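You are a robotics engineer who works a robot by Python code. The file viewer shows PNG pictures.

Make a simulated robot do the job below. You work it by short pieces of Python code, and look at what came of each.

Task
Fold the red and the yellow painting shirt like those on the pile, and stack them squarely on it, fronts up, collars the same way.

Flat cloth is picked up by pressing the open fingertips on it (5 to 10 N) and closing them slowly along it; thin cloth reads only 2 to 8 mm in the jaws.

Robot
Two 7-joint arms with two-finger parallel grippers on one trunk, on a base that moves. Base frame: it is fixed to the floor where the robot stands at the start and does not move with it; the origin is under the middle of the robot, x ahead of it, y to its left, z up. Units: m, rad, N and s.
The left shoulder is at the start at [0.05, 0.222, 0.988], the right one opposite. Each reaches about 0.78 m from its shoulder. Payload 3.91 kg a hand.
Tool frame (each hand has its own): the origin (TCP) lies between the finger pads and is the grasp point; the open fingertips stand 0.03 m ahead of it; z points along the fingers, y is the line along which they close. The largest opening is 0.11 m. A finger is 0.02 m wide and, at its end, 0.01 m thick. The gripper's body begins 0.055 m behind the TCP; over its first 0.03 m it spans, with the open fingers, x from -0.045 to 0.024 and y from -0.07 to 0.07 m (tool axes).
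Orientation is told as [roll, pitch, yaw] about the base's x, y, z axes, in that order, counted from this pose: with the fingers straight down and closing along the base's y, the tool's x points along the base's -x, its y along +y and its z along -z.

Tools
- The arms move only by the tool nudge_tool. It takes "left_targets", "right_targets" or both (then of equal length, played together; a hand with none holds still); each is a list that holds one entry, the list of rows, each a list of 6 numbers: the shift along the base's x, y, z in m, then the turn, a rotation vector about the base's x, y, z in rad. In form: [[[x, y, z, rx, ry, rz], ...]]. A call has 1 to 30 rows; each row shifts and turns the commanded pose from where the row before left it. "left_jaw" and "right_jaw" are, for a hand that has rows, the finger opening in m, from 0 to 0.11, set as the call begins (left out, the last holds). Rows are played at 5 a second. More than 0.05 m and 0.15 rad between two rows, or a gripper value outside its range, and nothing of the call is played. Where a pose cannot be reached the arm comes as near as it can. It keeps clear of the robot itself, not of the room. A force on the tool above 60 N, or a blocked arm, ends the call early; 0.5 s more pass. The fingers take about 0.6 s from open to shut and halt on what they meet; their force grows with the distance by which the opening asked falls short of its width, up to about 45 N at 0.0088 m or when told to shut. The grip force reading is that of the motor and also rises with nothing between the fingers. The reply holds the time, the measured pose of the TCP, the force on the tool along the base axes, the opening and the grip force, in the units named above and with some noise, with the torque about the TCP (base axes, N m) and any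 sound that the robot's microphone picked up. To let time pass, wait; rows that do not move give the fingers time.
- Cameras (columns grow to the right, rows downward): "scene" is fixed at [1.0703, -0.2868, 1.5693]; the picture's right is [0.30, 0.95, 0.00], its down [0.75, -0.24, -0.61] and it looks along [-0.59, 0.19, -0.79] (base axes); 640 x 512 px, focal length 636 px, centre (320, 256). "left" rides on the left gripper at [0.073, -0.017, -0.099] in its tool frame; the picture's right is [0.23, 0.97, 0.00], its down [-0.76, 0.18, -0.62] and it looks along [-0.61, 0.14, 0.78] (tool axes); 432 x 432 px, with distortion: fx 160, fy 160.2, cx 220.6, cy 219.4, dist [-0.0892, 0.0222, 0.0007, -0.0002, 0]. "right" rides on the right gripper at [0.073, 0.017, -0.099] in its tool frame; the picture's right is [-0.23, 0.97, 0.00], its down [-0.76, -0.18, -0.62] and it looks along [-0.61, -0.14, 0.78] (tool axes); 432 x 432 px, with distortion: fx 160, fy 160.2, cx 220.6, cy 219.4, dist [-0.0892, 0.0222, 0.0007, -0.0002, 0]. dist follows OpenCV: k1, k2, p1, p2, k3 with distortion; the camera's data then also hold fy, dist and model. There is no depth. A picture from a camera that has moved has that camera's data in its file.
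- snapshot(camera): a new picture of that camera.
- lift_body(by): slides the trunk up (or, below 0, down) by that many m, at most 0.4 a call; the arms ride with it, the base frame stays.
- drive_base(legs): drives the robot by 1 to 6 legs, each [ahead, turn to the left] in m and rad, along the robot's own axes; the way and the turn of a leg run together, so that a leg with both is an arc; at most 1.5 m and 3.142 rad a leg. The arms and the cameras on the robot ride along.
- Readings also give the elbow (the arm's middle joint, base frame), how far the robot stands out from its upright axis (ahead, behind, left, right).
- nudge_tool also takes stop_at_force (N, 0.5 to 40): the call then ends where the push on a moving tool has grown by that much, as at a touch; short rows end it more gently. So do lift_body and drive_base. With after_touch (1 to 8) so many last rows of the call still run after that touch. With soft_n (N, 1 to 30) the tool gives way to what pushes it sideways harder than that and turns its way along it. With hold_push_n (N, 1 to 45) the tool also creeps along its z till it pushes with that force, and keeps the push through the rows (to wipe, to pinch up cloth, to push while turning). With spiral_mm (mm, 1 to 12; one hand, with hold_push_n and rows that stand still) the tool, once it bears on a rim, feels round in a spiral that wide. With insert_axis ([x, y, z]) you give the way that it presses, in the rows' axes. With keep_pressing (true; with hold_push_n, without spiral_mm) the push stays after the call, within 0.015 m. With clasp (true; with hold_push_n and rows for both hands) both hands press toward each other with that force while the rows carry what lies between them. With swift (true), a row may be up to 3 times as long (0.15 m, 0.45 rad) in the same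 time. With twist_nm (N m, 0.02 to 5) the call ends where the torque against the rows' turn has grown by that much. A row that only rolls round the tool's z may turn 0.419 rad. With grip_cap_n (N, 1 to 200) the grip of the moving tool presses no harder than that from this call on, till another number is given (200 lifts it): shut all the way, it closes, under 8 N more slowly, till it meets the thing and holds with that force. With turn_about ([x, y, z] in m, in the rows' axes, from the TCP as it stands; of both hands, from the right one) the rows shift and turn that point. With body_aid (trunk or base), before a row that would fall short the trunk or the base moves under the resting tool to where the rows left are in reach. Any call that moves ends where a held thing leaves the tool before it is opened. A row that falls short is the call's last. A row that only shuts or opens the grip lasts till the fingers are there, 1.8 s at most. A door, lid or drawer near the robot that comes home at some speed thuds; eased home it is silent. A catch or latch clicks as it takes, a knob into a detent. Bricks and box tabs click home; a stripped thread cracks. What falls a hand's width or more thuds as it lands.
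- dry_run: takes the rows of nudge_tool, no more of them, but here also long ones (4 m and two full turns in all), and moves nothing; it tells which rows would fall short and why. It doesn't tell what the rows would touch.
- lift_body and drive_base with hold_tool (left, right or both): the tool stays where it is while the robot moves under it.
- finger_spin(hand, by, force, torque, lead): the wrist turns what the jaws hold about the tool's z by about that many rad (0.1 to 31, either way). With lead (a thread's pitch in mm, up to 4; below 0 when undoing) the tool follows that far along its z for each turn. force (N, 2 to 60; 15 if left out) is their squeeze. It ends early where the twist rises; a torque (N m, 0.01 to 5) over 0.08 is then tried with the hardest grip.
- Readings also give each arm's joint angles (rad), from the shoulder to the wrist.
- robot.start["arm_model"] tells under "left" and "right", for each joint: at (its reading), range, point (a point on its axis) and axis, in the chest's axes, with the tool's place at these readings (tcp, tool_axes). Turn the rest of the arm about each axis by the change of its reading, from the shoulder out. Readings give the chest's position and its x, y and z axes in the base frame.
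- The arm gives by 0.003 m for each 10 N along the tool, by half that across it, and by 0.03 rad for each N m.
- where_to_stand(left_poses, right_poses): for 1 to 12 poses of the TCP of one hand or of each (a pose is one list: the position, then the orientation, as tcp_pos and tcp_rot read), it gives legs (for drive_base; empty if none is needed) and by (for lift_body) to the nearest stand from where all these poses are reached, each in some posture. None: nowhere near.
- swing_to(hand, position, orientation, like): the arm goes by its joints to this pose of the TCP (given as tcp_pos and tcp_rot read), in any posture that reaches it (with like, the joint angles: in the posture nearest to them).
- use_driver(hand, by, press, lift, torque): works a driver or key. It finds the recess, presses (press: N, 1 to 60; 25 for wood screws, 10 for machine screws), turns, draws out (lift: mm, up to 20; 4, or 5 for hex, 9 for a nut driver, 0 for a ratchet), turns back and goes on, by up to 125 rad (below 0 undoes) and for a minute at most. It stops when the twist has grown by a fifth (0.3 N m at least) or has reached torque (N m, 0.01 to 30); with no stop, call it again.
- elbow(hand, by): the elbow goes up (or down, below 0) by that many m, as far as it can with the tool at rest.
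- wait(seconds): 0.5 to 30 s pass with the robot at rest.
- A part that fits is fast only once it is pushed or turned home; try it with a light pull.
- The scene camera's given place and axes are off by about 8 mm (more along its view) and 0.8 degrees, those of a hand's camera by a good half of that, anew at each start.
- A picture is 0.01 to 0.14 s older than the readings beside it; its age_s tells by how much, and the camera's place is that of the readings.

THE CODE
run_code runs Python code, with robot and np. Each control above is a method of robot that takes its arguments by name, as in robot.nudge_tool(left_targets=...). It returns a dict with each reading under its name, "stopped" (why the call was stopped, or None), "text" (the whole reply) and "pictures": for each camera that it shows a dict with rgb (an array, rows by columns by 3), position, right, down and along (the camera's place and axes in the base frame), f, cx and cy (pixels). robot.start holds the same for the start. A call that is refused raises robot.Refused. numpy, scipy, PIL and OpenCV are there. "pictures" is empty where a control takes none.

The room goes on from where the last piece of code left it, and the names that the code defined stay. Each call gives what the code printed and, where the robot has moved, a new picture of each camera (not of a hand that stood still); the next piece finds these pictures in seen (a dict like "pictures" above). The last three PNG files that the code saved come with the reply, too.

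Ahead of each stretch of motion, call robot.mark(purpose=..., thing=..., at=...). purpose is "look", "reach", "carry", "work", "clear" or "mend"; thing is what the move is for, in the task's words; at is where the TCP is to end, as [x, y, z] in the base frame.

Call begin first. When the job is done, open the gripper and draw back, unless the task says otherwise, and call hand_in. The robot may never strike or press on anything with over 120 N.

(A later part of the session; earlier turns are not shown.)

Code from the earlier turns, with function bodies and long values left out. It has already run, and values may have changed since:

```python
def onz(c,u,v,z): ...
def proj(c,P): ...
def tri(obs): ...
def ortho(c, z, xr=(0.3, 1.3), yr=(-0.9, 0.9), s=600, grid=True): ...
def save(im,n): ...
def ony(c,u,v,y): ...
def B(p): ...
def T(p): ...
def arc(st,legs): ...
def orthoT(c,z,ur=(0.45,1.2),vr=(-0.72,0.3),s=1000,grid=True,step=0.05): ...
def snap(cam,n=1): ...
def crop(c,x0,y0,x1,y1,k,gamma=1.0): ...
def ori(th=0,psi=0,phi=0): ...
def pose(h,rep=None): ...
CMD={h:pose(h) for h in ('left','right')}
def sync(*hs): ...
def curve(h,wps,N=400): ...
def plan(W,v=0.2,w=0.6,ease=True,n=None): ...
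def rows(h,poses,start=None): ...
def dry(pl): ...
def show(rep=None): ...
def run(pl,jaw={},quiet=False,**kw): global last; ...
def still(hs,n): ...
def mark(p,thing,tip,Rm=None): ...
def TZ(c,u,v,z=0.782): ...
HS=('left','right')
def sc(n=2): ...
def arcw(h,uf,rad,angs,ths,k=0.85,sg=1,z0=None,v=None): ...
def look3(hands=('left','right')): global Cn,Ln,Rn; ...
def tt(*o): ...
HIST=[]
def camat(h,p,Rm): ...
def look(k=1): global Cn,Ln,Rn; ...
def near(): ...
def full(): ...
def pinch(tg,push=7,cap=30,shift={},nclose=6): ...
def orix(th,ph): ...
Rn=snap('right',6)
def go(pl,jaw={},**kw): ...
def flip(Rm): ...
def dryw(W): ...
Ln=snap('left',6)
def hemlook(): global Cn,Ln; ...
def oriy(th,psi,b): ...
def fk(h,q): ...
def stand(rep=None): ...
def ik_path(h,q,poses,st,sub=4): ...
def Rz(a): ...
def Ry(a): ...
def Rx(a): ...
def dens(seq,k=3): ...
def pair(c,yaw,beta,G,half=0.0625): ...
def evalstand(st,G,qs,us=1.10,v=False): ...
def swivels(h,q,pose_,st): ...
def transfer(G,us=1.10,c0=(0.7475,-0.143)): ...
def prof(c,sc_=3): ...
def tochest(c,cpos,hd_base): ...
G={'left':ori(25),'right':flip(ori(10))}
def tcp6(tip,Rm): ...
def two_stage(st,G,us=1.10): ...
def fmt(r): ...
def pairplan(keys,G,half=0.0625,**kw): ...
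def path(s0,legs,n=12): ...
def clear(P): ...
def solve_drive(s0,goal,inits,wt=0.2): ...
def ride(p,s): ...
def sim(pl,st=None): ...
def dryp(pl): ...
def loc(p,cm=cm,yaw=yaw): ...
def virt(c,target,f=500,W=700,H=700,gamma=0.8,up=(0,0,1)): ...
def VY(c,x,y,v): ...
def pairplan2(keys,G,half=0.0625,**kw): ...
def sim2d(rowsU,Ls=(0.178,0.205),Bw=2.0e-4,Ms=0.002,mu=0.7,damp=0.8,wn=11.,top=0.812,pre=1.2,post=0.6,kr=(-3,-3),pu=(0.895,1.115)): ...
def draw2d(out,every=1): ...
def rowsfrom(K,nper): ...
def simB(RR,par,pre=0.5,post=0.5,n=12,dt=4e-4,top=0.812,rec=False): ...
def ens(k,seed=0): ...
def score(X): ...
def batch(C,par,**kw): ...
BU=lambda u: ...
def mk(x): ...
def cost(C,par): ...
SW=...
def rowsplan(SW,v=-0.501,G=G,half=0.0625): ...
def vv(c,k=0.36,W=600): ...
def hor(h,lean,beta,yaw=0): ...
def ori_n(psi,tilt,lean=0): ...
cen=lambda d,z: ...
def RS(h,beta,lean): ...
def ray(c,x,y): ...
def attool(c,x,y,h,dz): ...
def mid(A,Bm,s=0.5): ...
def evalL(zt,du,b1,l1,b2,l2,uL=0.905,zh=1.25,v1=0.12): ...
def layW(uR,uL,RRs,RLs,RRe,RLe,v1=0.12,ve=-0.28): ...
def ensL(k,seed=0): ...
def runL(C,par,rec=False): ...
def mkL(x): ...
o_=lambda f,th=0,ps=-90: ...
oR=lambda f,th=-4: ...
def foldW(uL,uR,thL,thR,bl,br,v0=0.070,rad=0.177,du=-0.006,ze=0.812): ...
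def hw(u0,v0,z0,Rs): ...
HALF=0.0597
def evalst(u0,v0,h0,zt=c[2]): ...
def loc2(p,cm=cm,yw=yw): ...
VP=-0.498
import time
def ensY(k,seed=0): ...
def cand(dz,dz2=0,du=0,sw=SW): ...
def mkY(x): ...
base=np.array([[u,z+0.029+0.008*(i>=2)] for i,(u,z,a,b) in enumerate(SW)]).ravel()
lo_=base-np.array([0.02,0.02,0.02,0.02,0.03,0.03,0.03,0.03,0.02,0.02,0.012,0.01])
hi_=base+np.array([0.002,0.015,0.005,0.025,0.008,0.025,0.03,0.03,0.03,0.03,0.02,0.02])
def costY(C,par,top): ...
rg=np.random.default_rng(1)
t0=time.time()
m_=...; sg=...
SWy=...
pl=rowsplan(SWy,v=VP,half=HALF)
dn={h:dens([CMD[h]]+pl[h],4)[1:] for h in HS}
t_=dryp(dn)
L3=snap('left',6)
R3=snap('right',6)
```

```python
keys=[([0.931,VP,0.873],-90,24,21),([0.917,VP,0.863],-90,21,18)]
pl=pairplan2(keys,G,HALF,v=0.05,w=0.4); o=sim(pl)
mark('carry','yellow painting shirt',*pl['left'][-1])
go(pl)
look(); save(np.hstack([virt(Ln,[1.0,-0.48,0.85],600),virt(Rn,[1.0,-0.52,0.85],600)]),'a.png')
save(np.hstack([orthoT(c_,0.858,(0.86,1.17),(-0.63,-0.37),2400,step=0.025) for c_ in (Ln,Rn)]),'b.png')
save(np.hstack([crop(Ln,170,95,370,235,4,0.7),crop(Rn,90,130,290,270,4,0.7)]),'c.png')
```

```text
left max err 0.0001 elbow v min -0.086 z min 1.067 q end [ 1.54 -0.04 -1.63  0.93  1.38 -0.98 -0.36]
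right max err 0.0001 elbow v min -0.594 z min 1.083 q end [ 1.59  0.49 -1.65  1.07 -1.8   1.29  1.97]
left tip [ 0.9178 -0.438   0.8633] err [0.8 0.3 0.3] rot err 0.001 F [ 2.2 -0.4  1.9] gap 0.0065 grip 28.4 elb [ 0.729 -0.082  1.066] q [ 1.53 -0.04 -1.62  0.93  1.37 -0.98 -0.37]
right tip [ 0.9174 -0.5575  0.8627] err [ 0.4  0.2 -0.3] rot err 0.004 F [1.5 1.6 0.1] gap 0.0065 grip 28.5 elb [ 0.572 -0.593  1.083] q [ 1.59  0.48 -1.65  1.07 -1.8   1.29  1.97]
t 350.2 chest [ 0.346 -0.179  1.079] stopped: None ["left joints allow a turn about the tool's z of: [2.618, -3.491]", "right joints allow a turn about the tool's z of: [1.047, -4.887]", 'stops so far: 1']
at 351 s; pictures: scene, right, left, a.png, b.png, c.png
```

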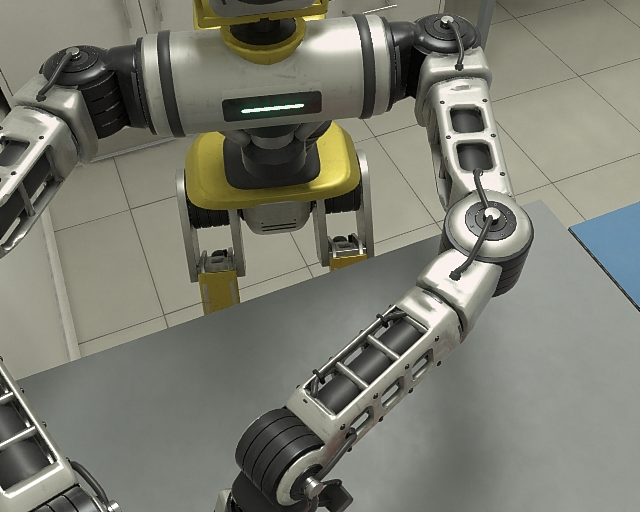

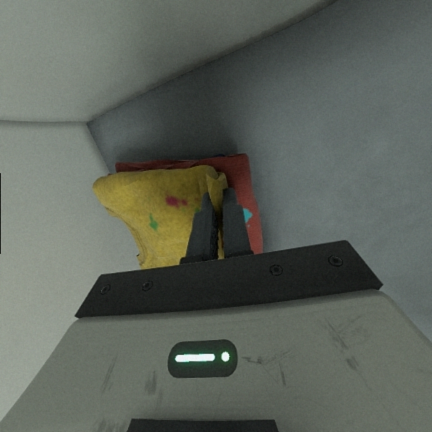

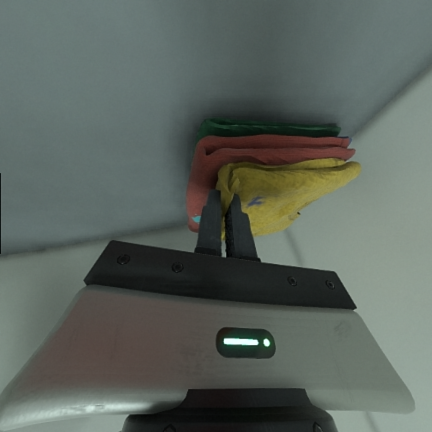

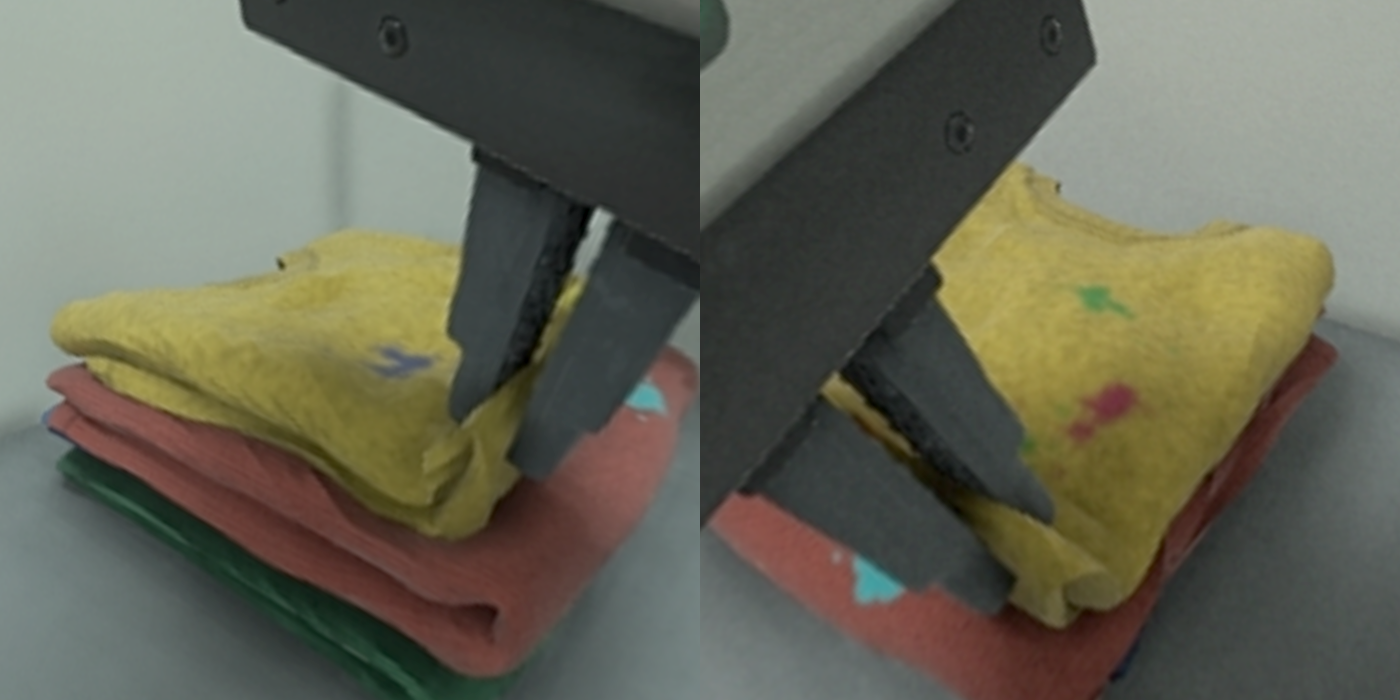

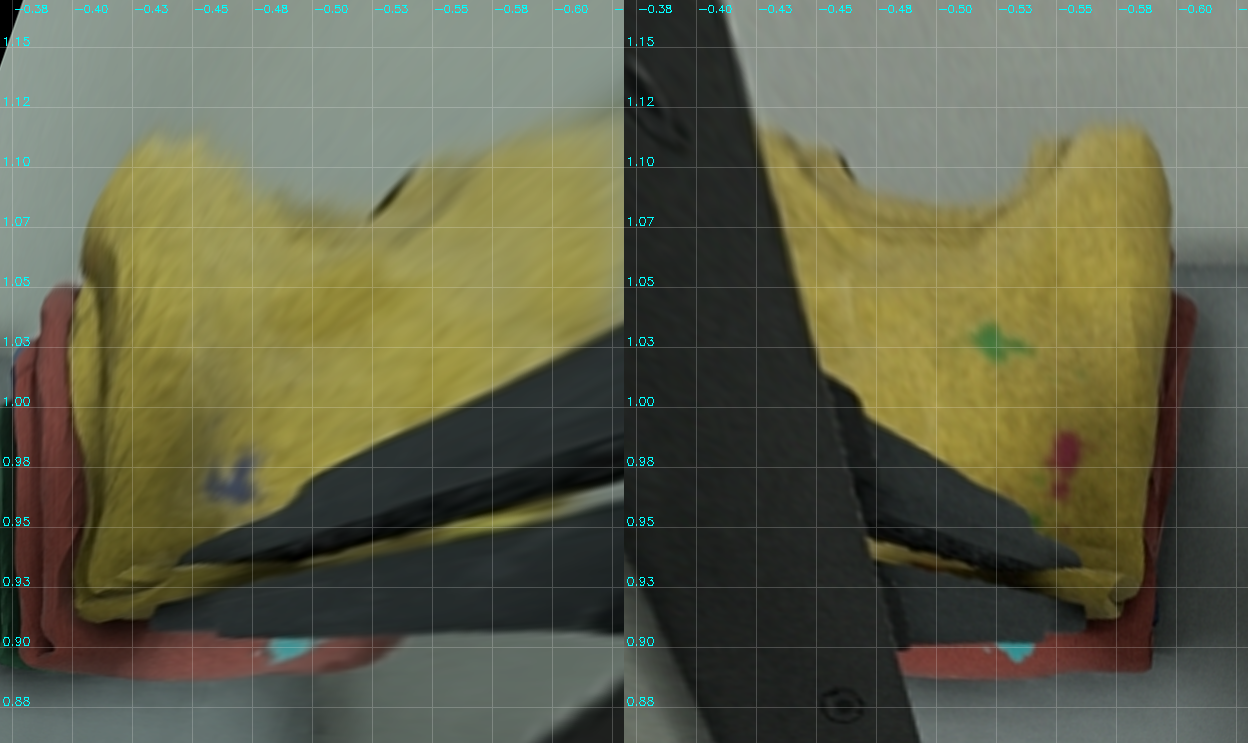

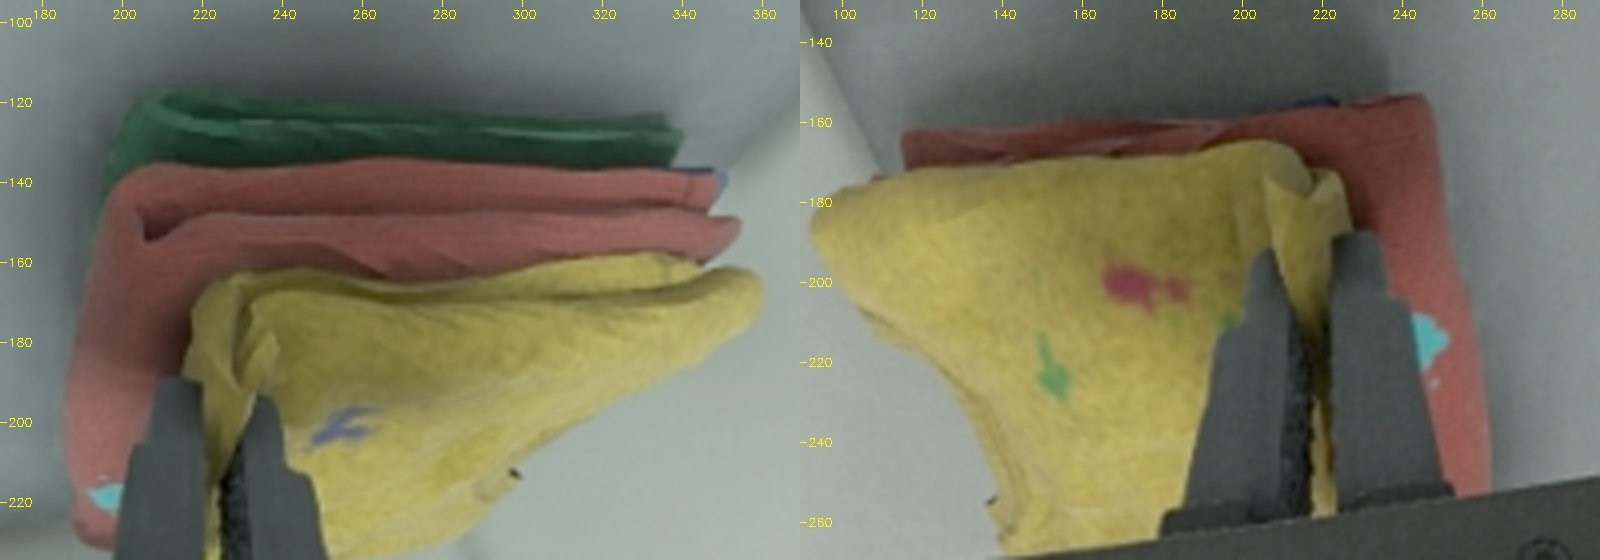

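```python
show()
L4=snap('left',6);R4=snap('right',6)
print('yellow shoulder L',VY(L4,360,167,-0.417),'yellow hem',VY(L4,345,161,-0.417),'red shoulder',VY(L4,354,151,-0.405),'blue',VY(L4,351,140,-0.41),'green',VY(L4,340,129,-0.405))
print('red fold',VY(L4,196,145,-0.405),'green fold',VY(L4,200,125,-0.405))
print('teal before',tt((L3,175.5,214.5),(R3,273,210.5)),'now',tt((L4,196,218),(R4,246,214)))
print('collar tip R side',tt((L4,298.5,213),(R4,106,208)))
save(np.hstack([crop(L4,170,95,370,245,4,0.7),crop(R4,85,130,285,280,4,0.7)]),'c.png')
```

```text
left tip [ 0.9178 -0.438   0.8633] err [0.8 0.3 0.3] rot err 0.001 F [ 2.2 -0.4  1.9] gap 0.0065 grip 28.4 elb [ 0.729 -0.082  1.066] q [ 1.53 -0.04 -1.62  0.93  1.37 -0.98 -0.37]
right tip [ 0.9174 -0.5575  0.8627] err [ 0.4  0.2 -0.3] rot err 0.004 F [1.5 1.6 0.1] gap 0.0065 grip 28.5 elb [ 0.572 -0.593  1.083] q [ 1.59  0.48 -1.65  1.07 -1.8   1.29  1.97]
t 350.2 chest [ 0.346 -0.179  1.079] stopped: None ["left joints allow a turn about the tool's z of: [2.618, -3.491]", "right joints allow a turn about the tool's z of: [1.047, -4.887]", 'stops so far: 1']
yellow shoulder L [ 1.098 -0.417  0.856] yellow hem [ 1.078 -0.417  0.846] red shoulder [ 1.082 -0.405  0.842] blue [ 1.106 -0.41   0.816] green [ 1.09  -0.405  0.803]
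red fold [ 0.898 -0.405  0.834] green fold [ 0.906 -0.405  0.809]
teal before (array([ 0.9096, -0.5233,  0.8522]), [0.0004, 0.0004]) now (array([ 0.9049, -0.5249,  0.841 ]), [0.0003, 0.0003])
collar tip R side (array([ 1.1111, -0.5533,  0.8536]), [0.0033, 0.0033])
at 356 s; pictures: c.png
```

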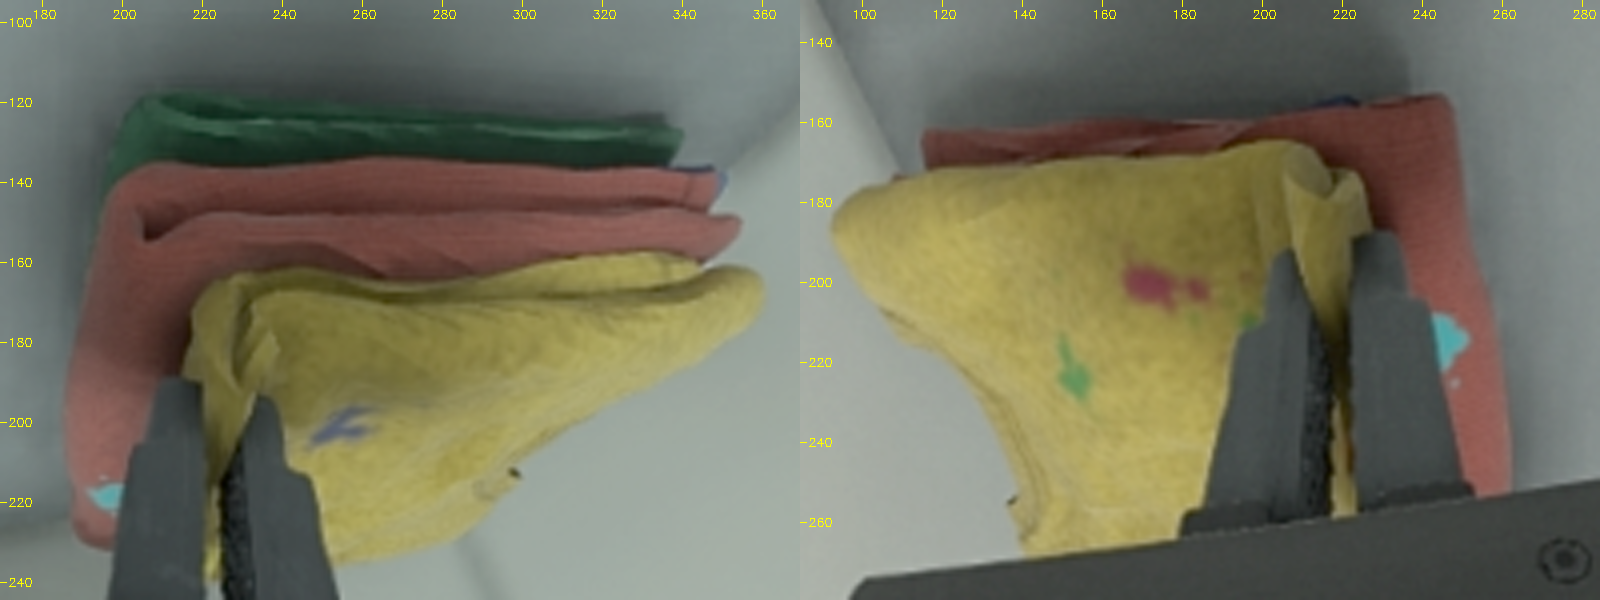

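```python
keys=[([0.908,VP,0.874],-90,18,15),([0.892,VP,0.879],-90,12,10),([0.866,VP,0.881],-90,5,3),([0.848,VP+0.002,0.91],-90,3,0),([0.84,VP+0.012,0.975],-90,4,2)]
pl=pairplan2(keys,G,HALF,v=0.07,w=0.4); pl={h:[CMD[h]]+pl[h] for h in pl}; o=sim(pl)
assert min(x[1][1] for x in o['right'])>-0.606
mark('clear','yellow painting shirt',*pl['left'][-1])
go(pl,jaw={'left':0.032,'right':0.032})
look(); save(np.hstack([virt(Ln,[1.0,-0.49,0.84],800),virt(Rn,[1.0,-0.51,0.84],800)]),'a.png')
save(np.hstack([orthoT(c_,0.862,(0.85,1.17),(-0.63,-0.37),2400,step=0.025) for c_ in (Ln,Rn)]),'b.png')
```

```text
left max err 0.0003 elbow v min -0.084 z min 1.066 q end [ 1.7   0.01 -1.42  1.05  1.66 -1.32 -0.29]
right max err 0.0002 elbow v min -0.597 z min 1.083 q end [ 1.81  0.5  -1.6   1.13 -1.59  1.76  1.92]
left tip [ 0.8402 -0.426   0.9753] err [0.2 0.3 0.3] rot err 0.002 F [ 1.1  0.7 -0.8] gap 0.0315 grip 0.0 elb [ 0.732 -0.066  1.116] q [ 1.69  0.01 -1.41  1.05  1.65 -1.33 -0.28]
right tip [ 0.8405 -0.5462  0.9758] err [ 0.5 -0.5  0.8] rot err 0.002 F [ 0.   1.1 -2.8] gap 0.0315 grip 0.1 elb [ 0.561 -0.594  1.144] q [ 1.82  0.5  -1.62  1.12 -1.58  1.76  1.92]
t 359.8 chest [ 0.346 -0.179  1.078] stopped: None ["left joints allow a turn about the tool's z of: [2.618, -3.316]", "right joints allow a turn about the tool's z of: [1.047, -4.887]", 'stops so far: 1']
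at 360 s; pictures: scene, right, left, a.png, b.png
```

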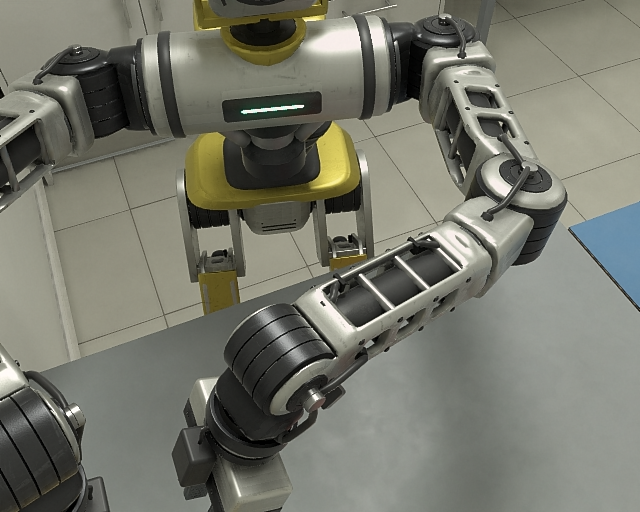

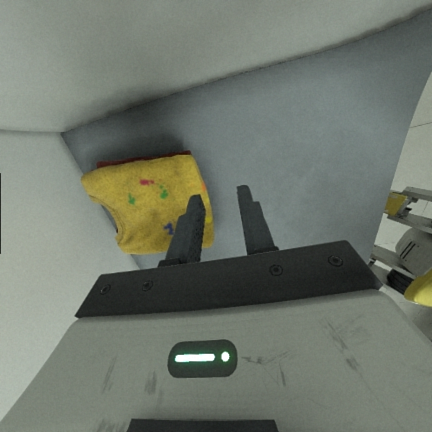

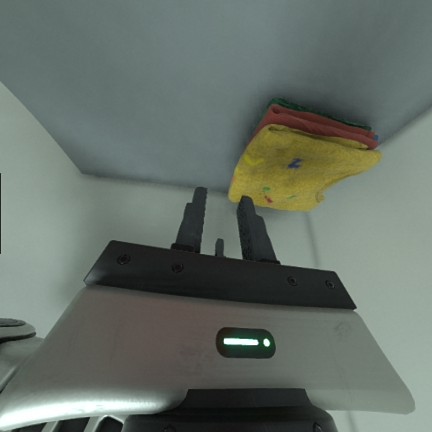

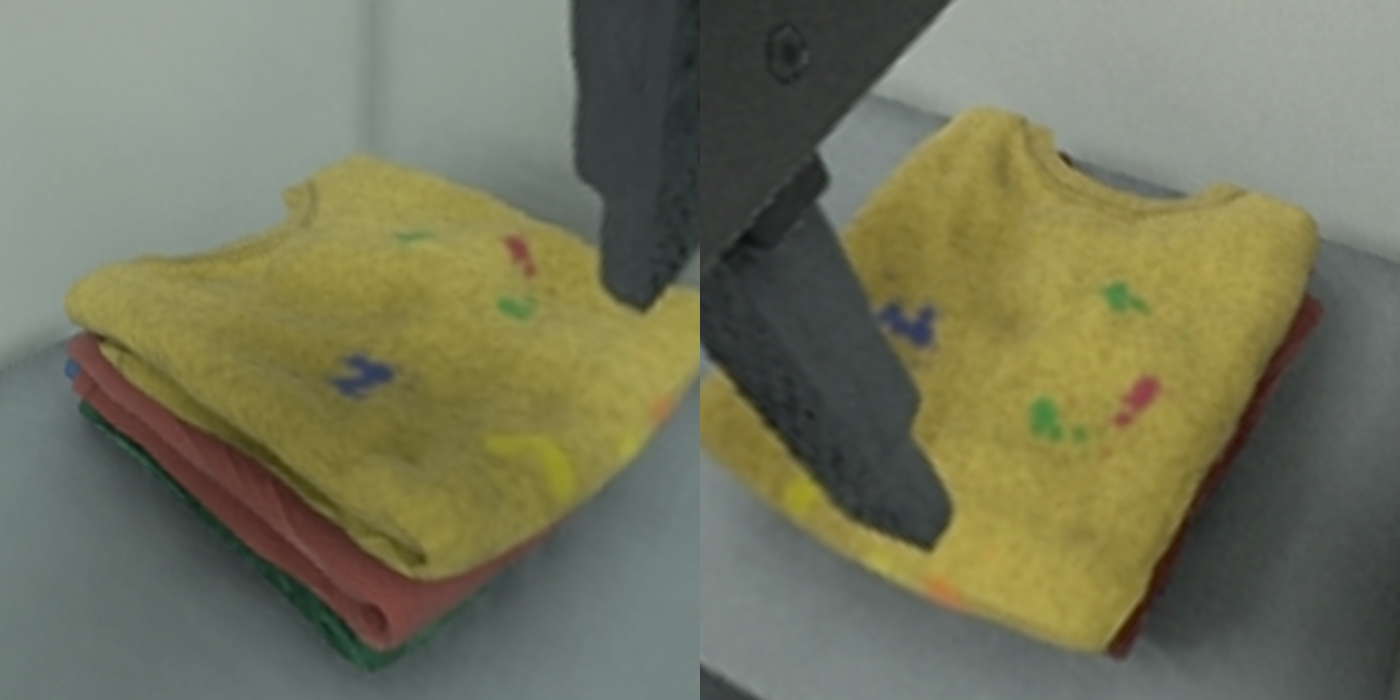

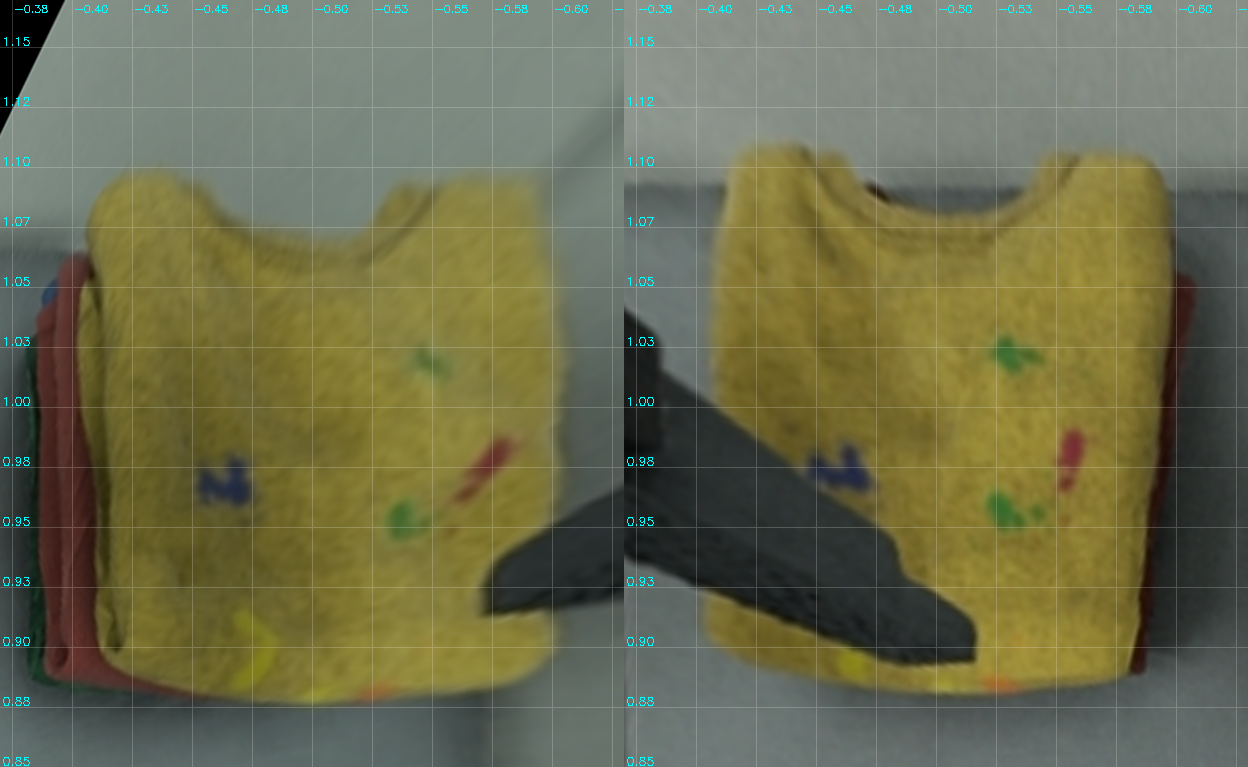

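```python
L5=snap('left',8);R5=snap('right',8)
save(np.hstack([crop(L5,215,85,395,225,5,0.7),crop(R5,65,135,245,275,5,0.7)]),'a.png')
for nm,a_,b_ in [('blue spot',(295,163),(170,229)),('pink spot',(268,198),(146,182)),('green1',(266,189),(165,195)),('green2',(289,196),(132,201)),('collar R',(324,198),(93,197)),('fold corner R',(229,197),(190,155)),('fold corner L',(268,124),(214,245)),('shoulder L',(381,154),(119,250))]:
    print(nm,tt((L5,*a_),(R5,*b_)))
```

```text
blue spot (array([ 0.9681, -0.4612,  0.8654]), [0.0018, 0.0018])
pink spot (array([ 0.9692, -0.5577,  0.8712]), [0.0033, 0.0033])
green1 (array([ 0.9486, -0.5293,  0.8712]), [0.001, 0.001])
green2 (array([ 1.0041, -0.5341,  0.8767]), [0.0046, 0.0046])
collar R (array([ 1.1116, -0.5515,  0.8483]), [0.0009, 0.0009])
fold corner R (array([ 0.8886, -0.5797,  0.8666]), [0.001, 0.001])
fold corner L (array([ 0.8942, -0.4107,  0.8673]), [0.0005, 0.0005])
shoulder L (array([ 1.1211, -0.421 ,  0.846 ]), [0.0079, 0.0079])
at 360 s; pictures: a.png
```

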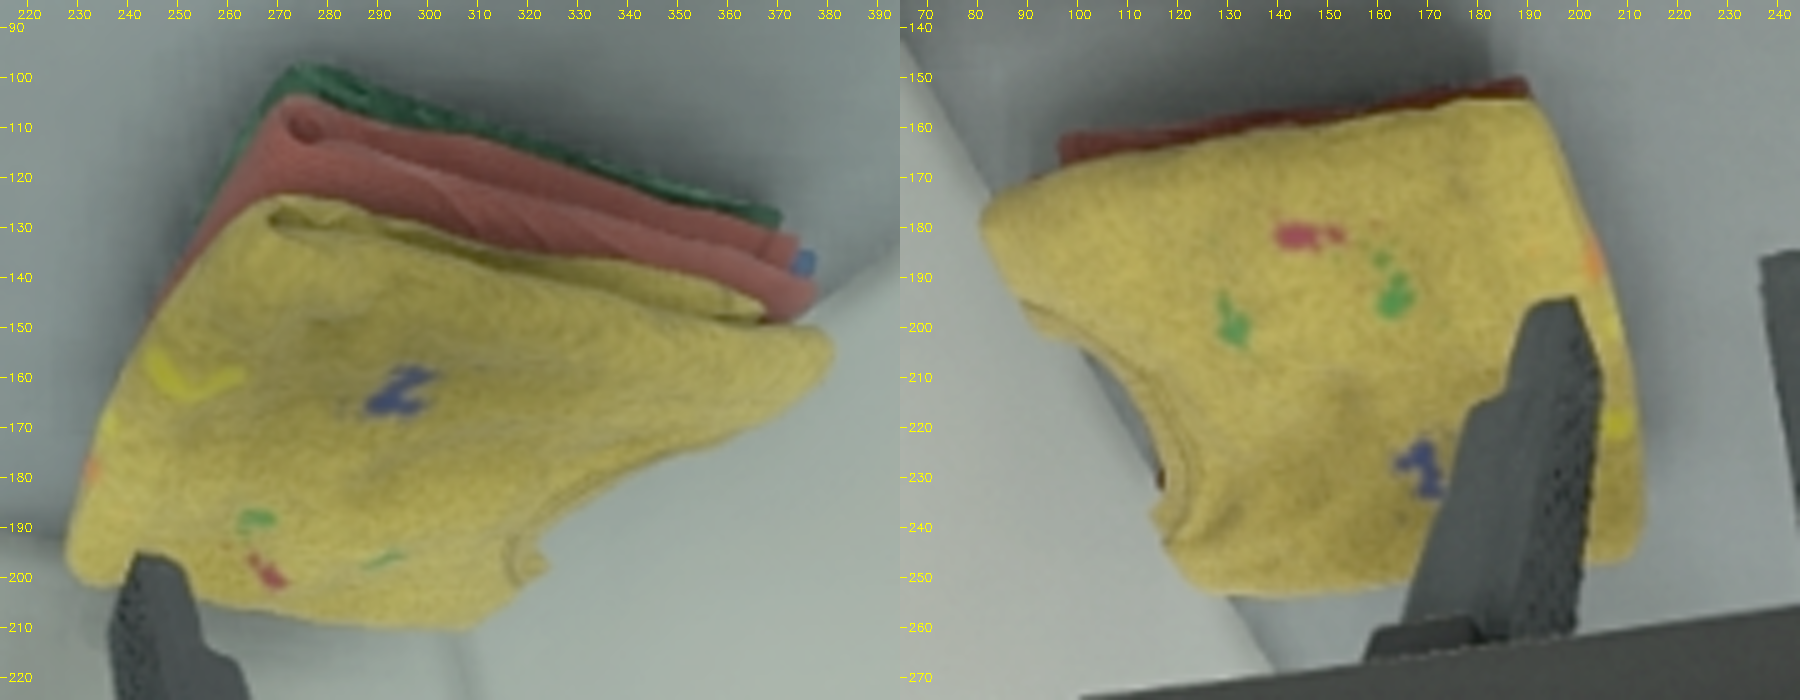

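```python
pl=pairplan2([([0.79,-0.41,1.03],-75,4,2)],G,0.07,v=0.15,w=0.5); o=sim(pl)
assert min(x[1][1] for x in o['right'])>-0.606
mark('clear','yellow painting shirt',*pl['left'][-1])
go(pl,jaw={'left':0.07,'right':0.07})
look(); save(np.hstack([virt(Ln,[1.0,-0.49,0.83],1000),virt(Rn,[1.0,-0.50,0.83],1000)]),'a.png')
```

```text
left max err 0.0002 elbow v min -0.055 z min 1.12 q end [ 1.83  0.31 -1.38  1.65  1.64 -1.42  0.32]
right max err 0.0002 elbow v min -0.595 z min 1.147 q end [ 1.92  0.49 -1.55  1.34 -1.49  1.84  1.89]
left tip [ 0.7719 -0.3417  1.0305] err [0.  0.7 0.5] rot err 0.004 F [1.5 0.9 0.6] gap 0.0694 grip 0.3 elb [0.738 0.024 1.158] q [ 1.83  0.31 -1.39  1.66  1.65 -1.41  0.32]
right tip [ 0.8082 -0.4773  1.0298] err [ 0.1  0.4 -0.2] rot err 0.007 F [ 0.7  0.1 -1.1] gap 0.0694 grip 0.0 elb [ 0.552 -0.589  1.181] q [ 1.96  0.49 -1.62  1.34 -1.45  1.8   1.9 ]
t 361.5 chest [ 0.346 -0.179  1.079] stopped: None ["left joints allow a turn about the tool's z of: [3.316, -2.618]", "right joints allow a turn about the tool's z of: [1.047, -4.887]", 'stops so far: 1']
at 361 s; pictures: scene, right, left, a.png
```

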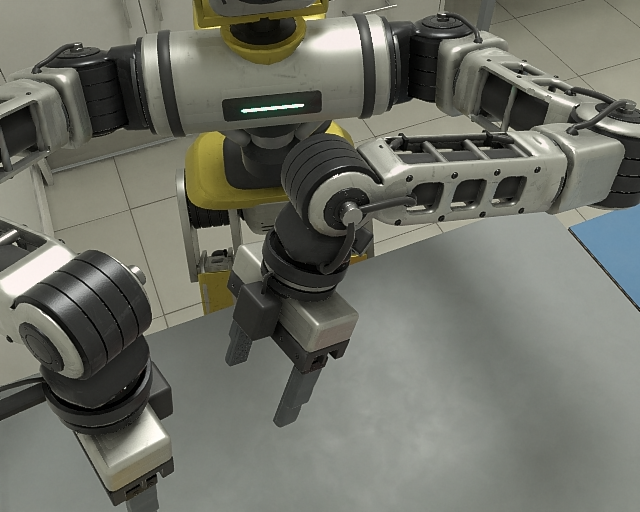

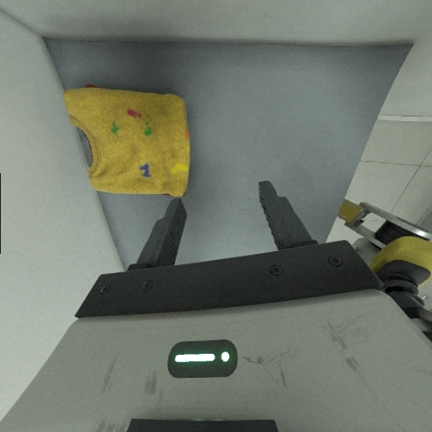

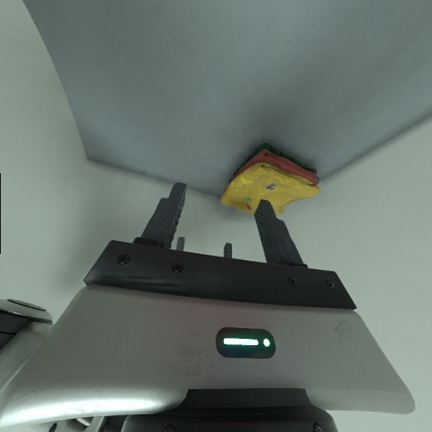

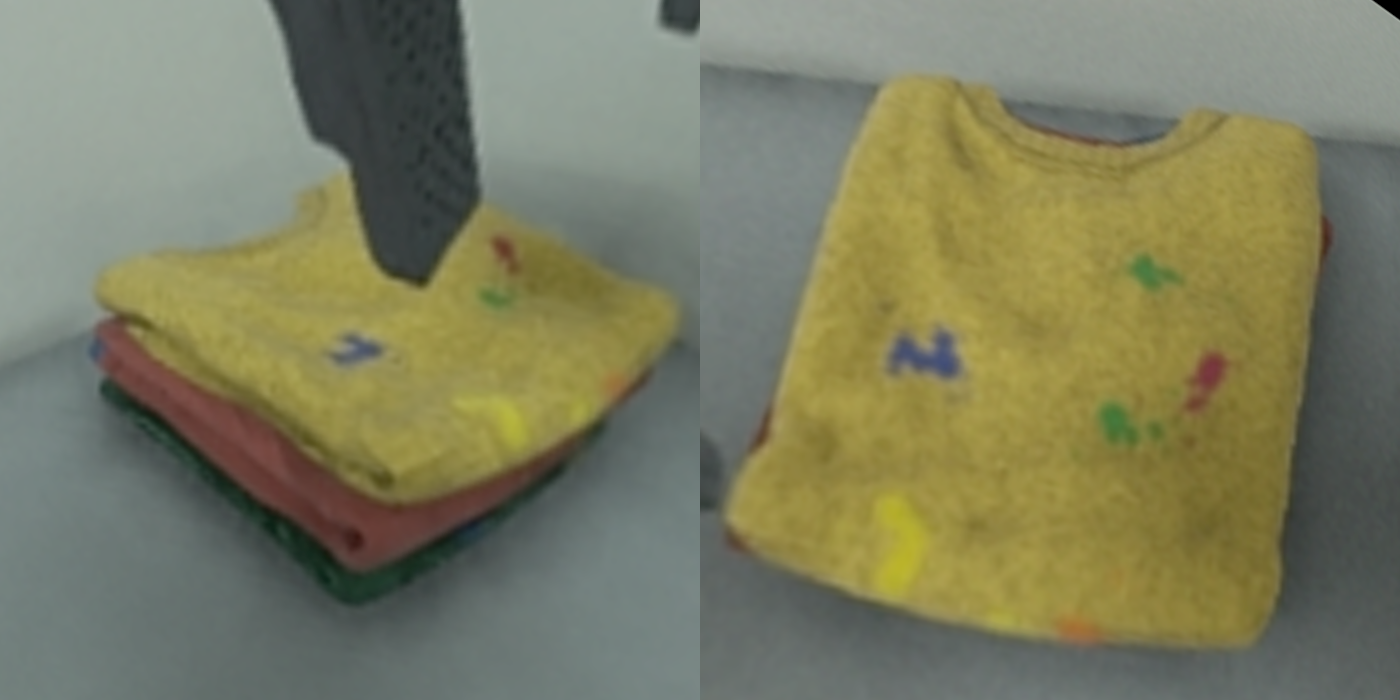

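Request:
hand_in()

```text
Handed in.
```

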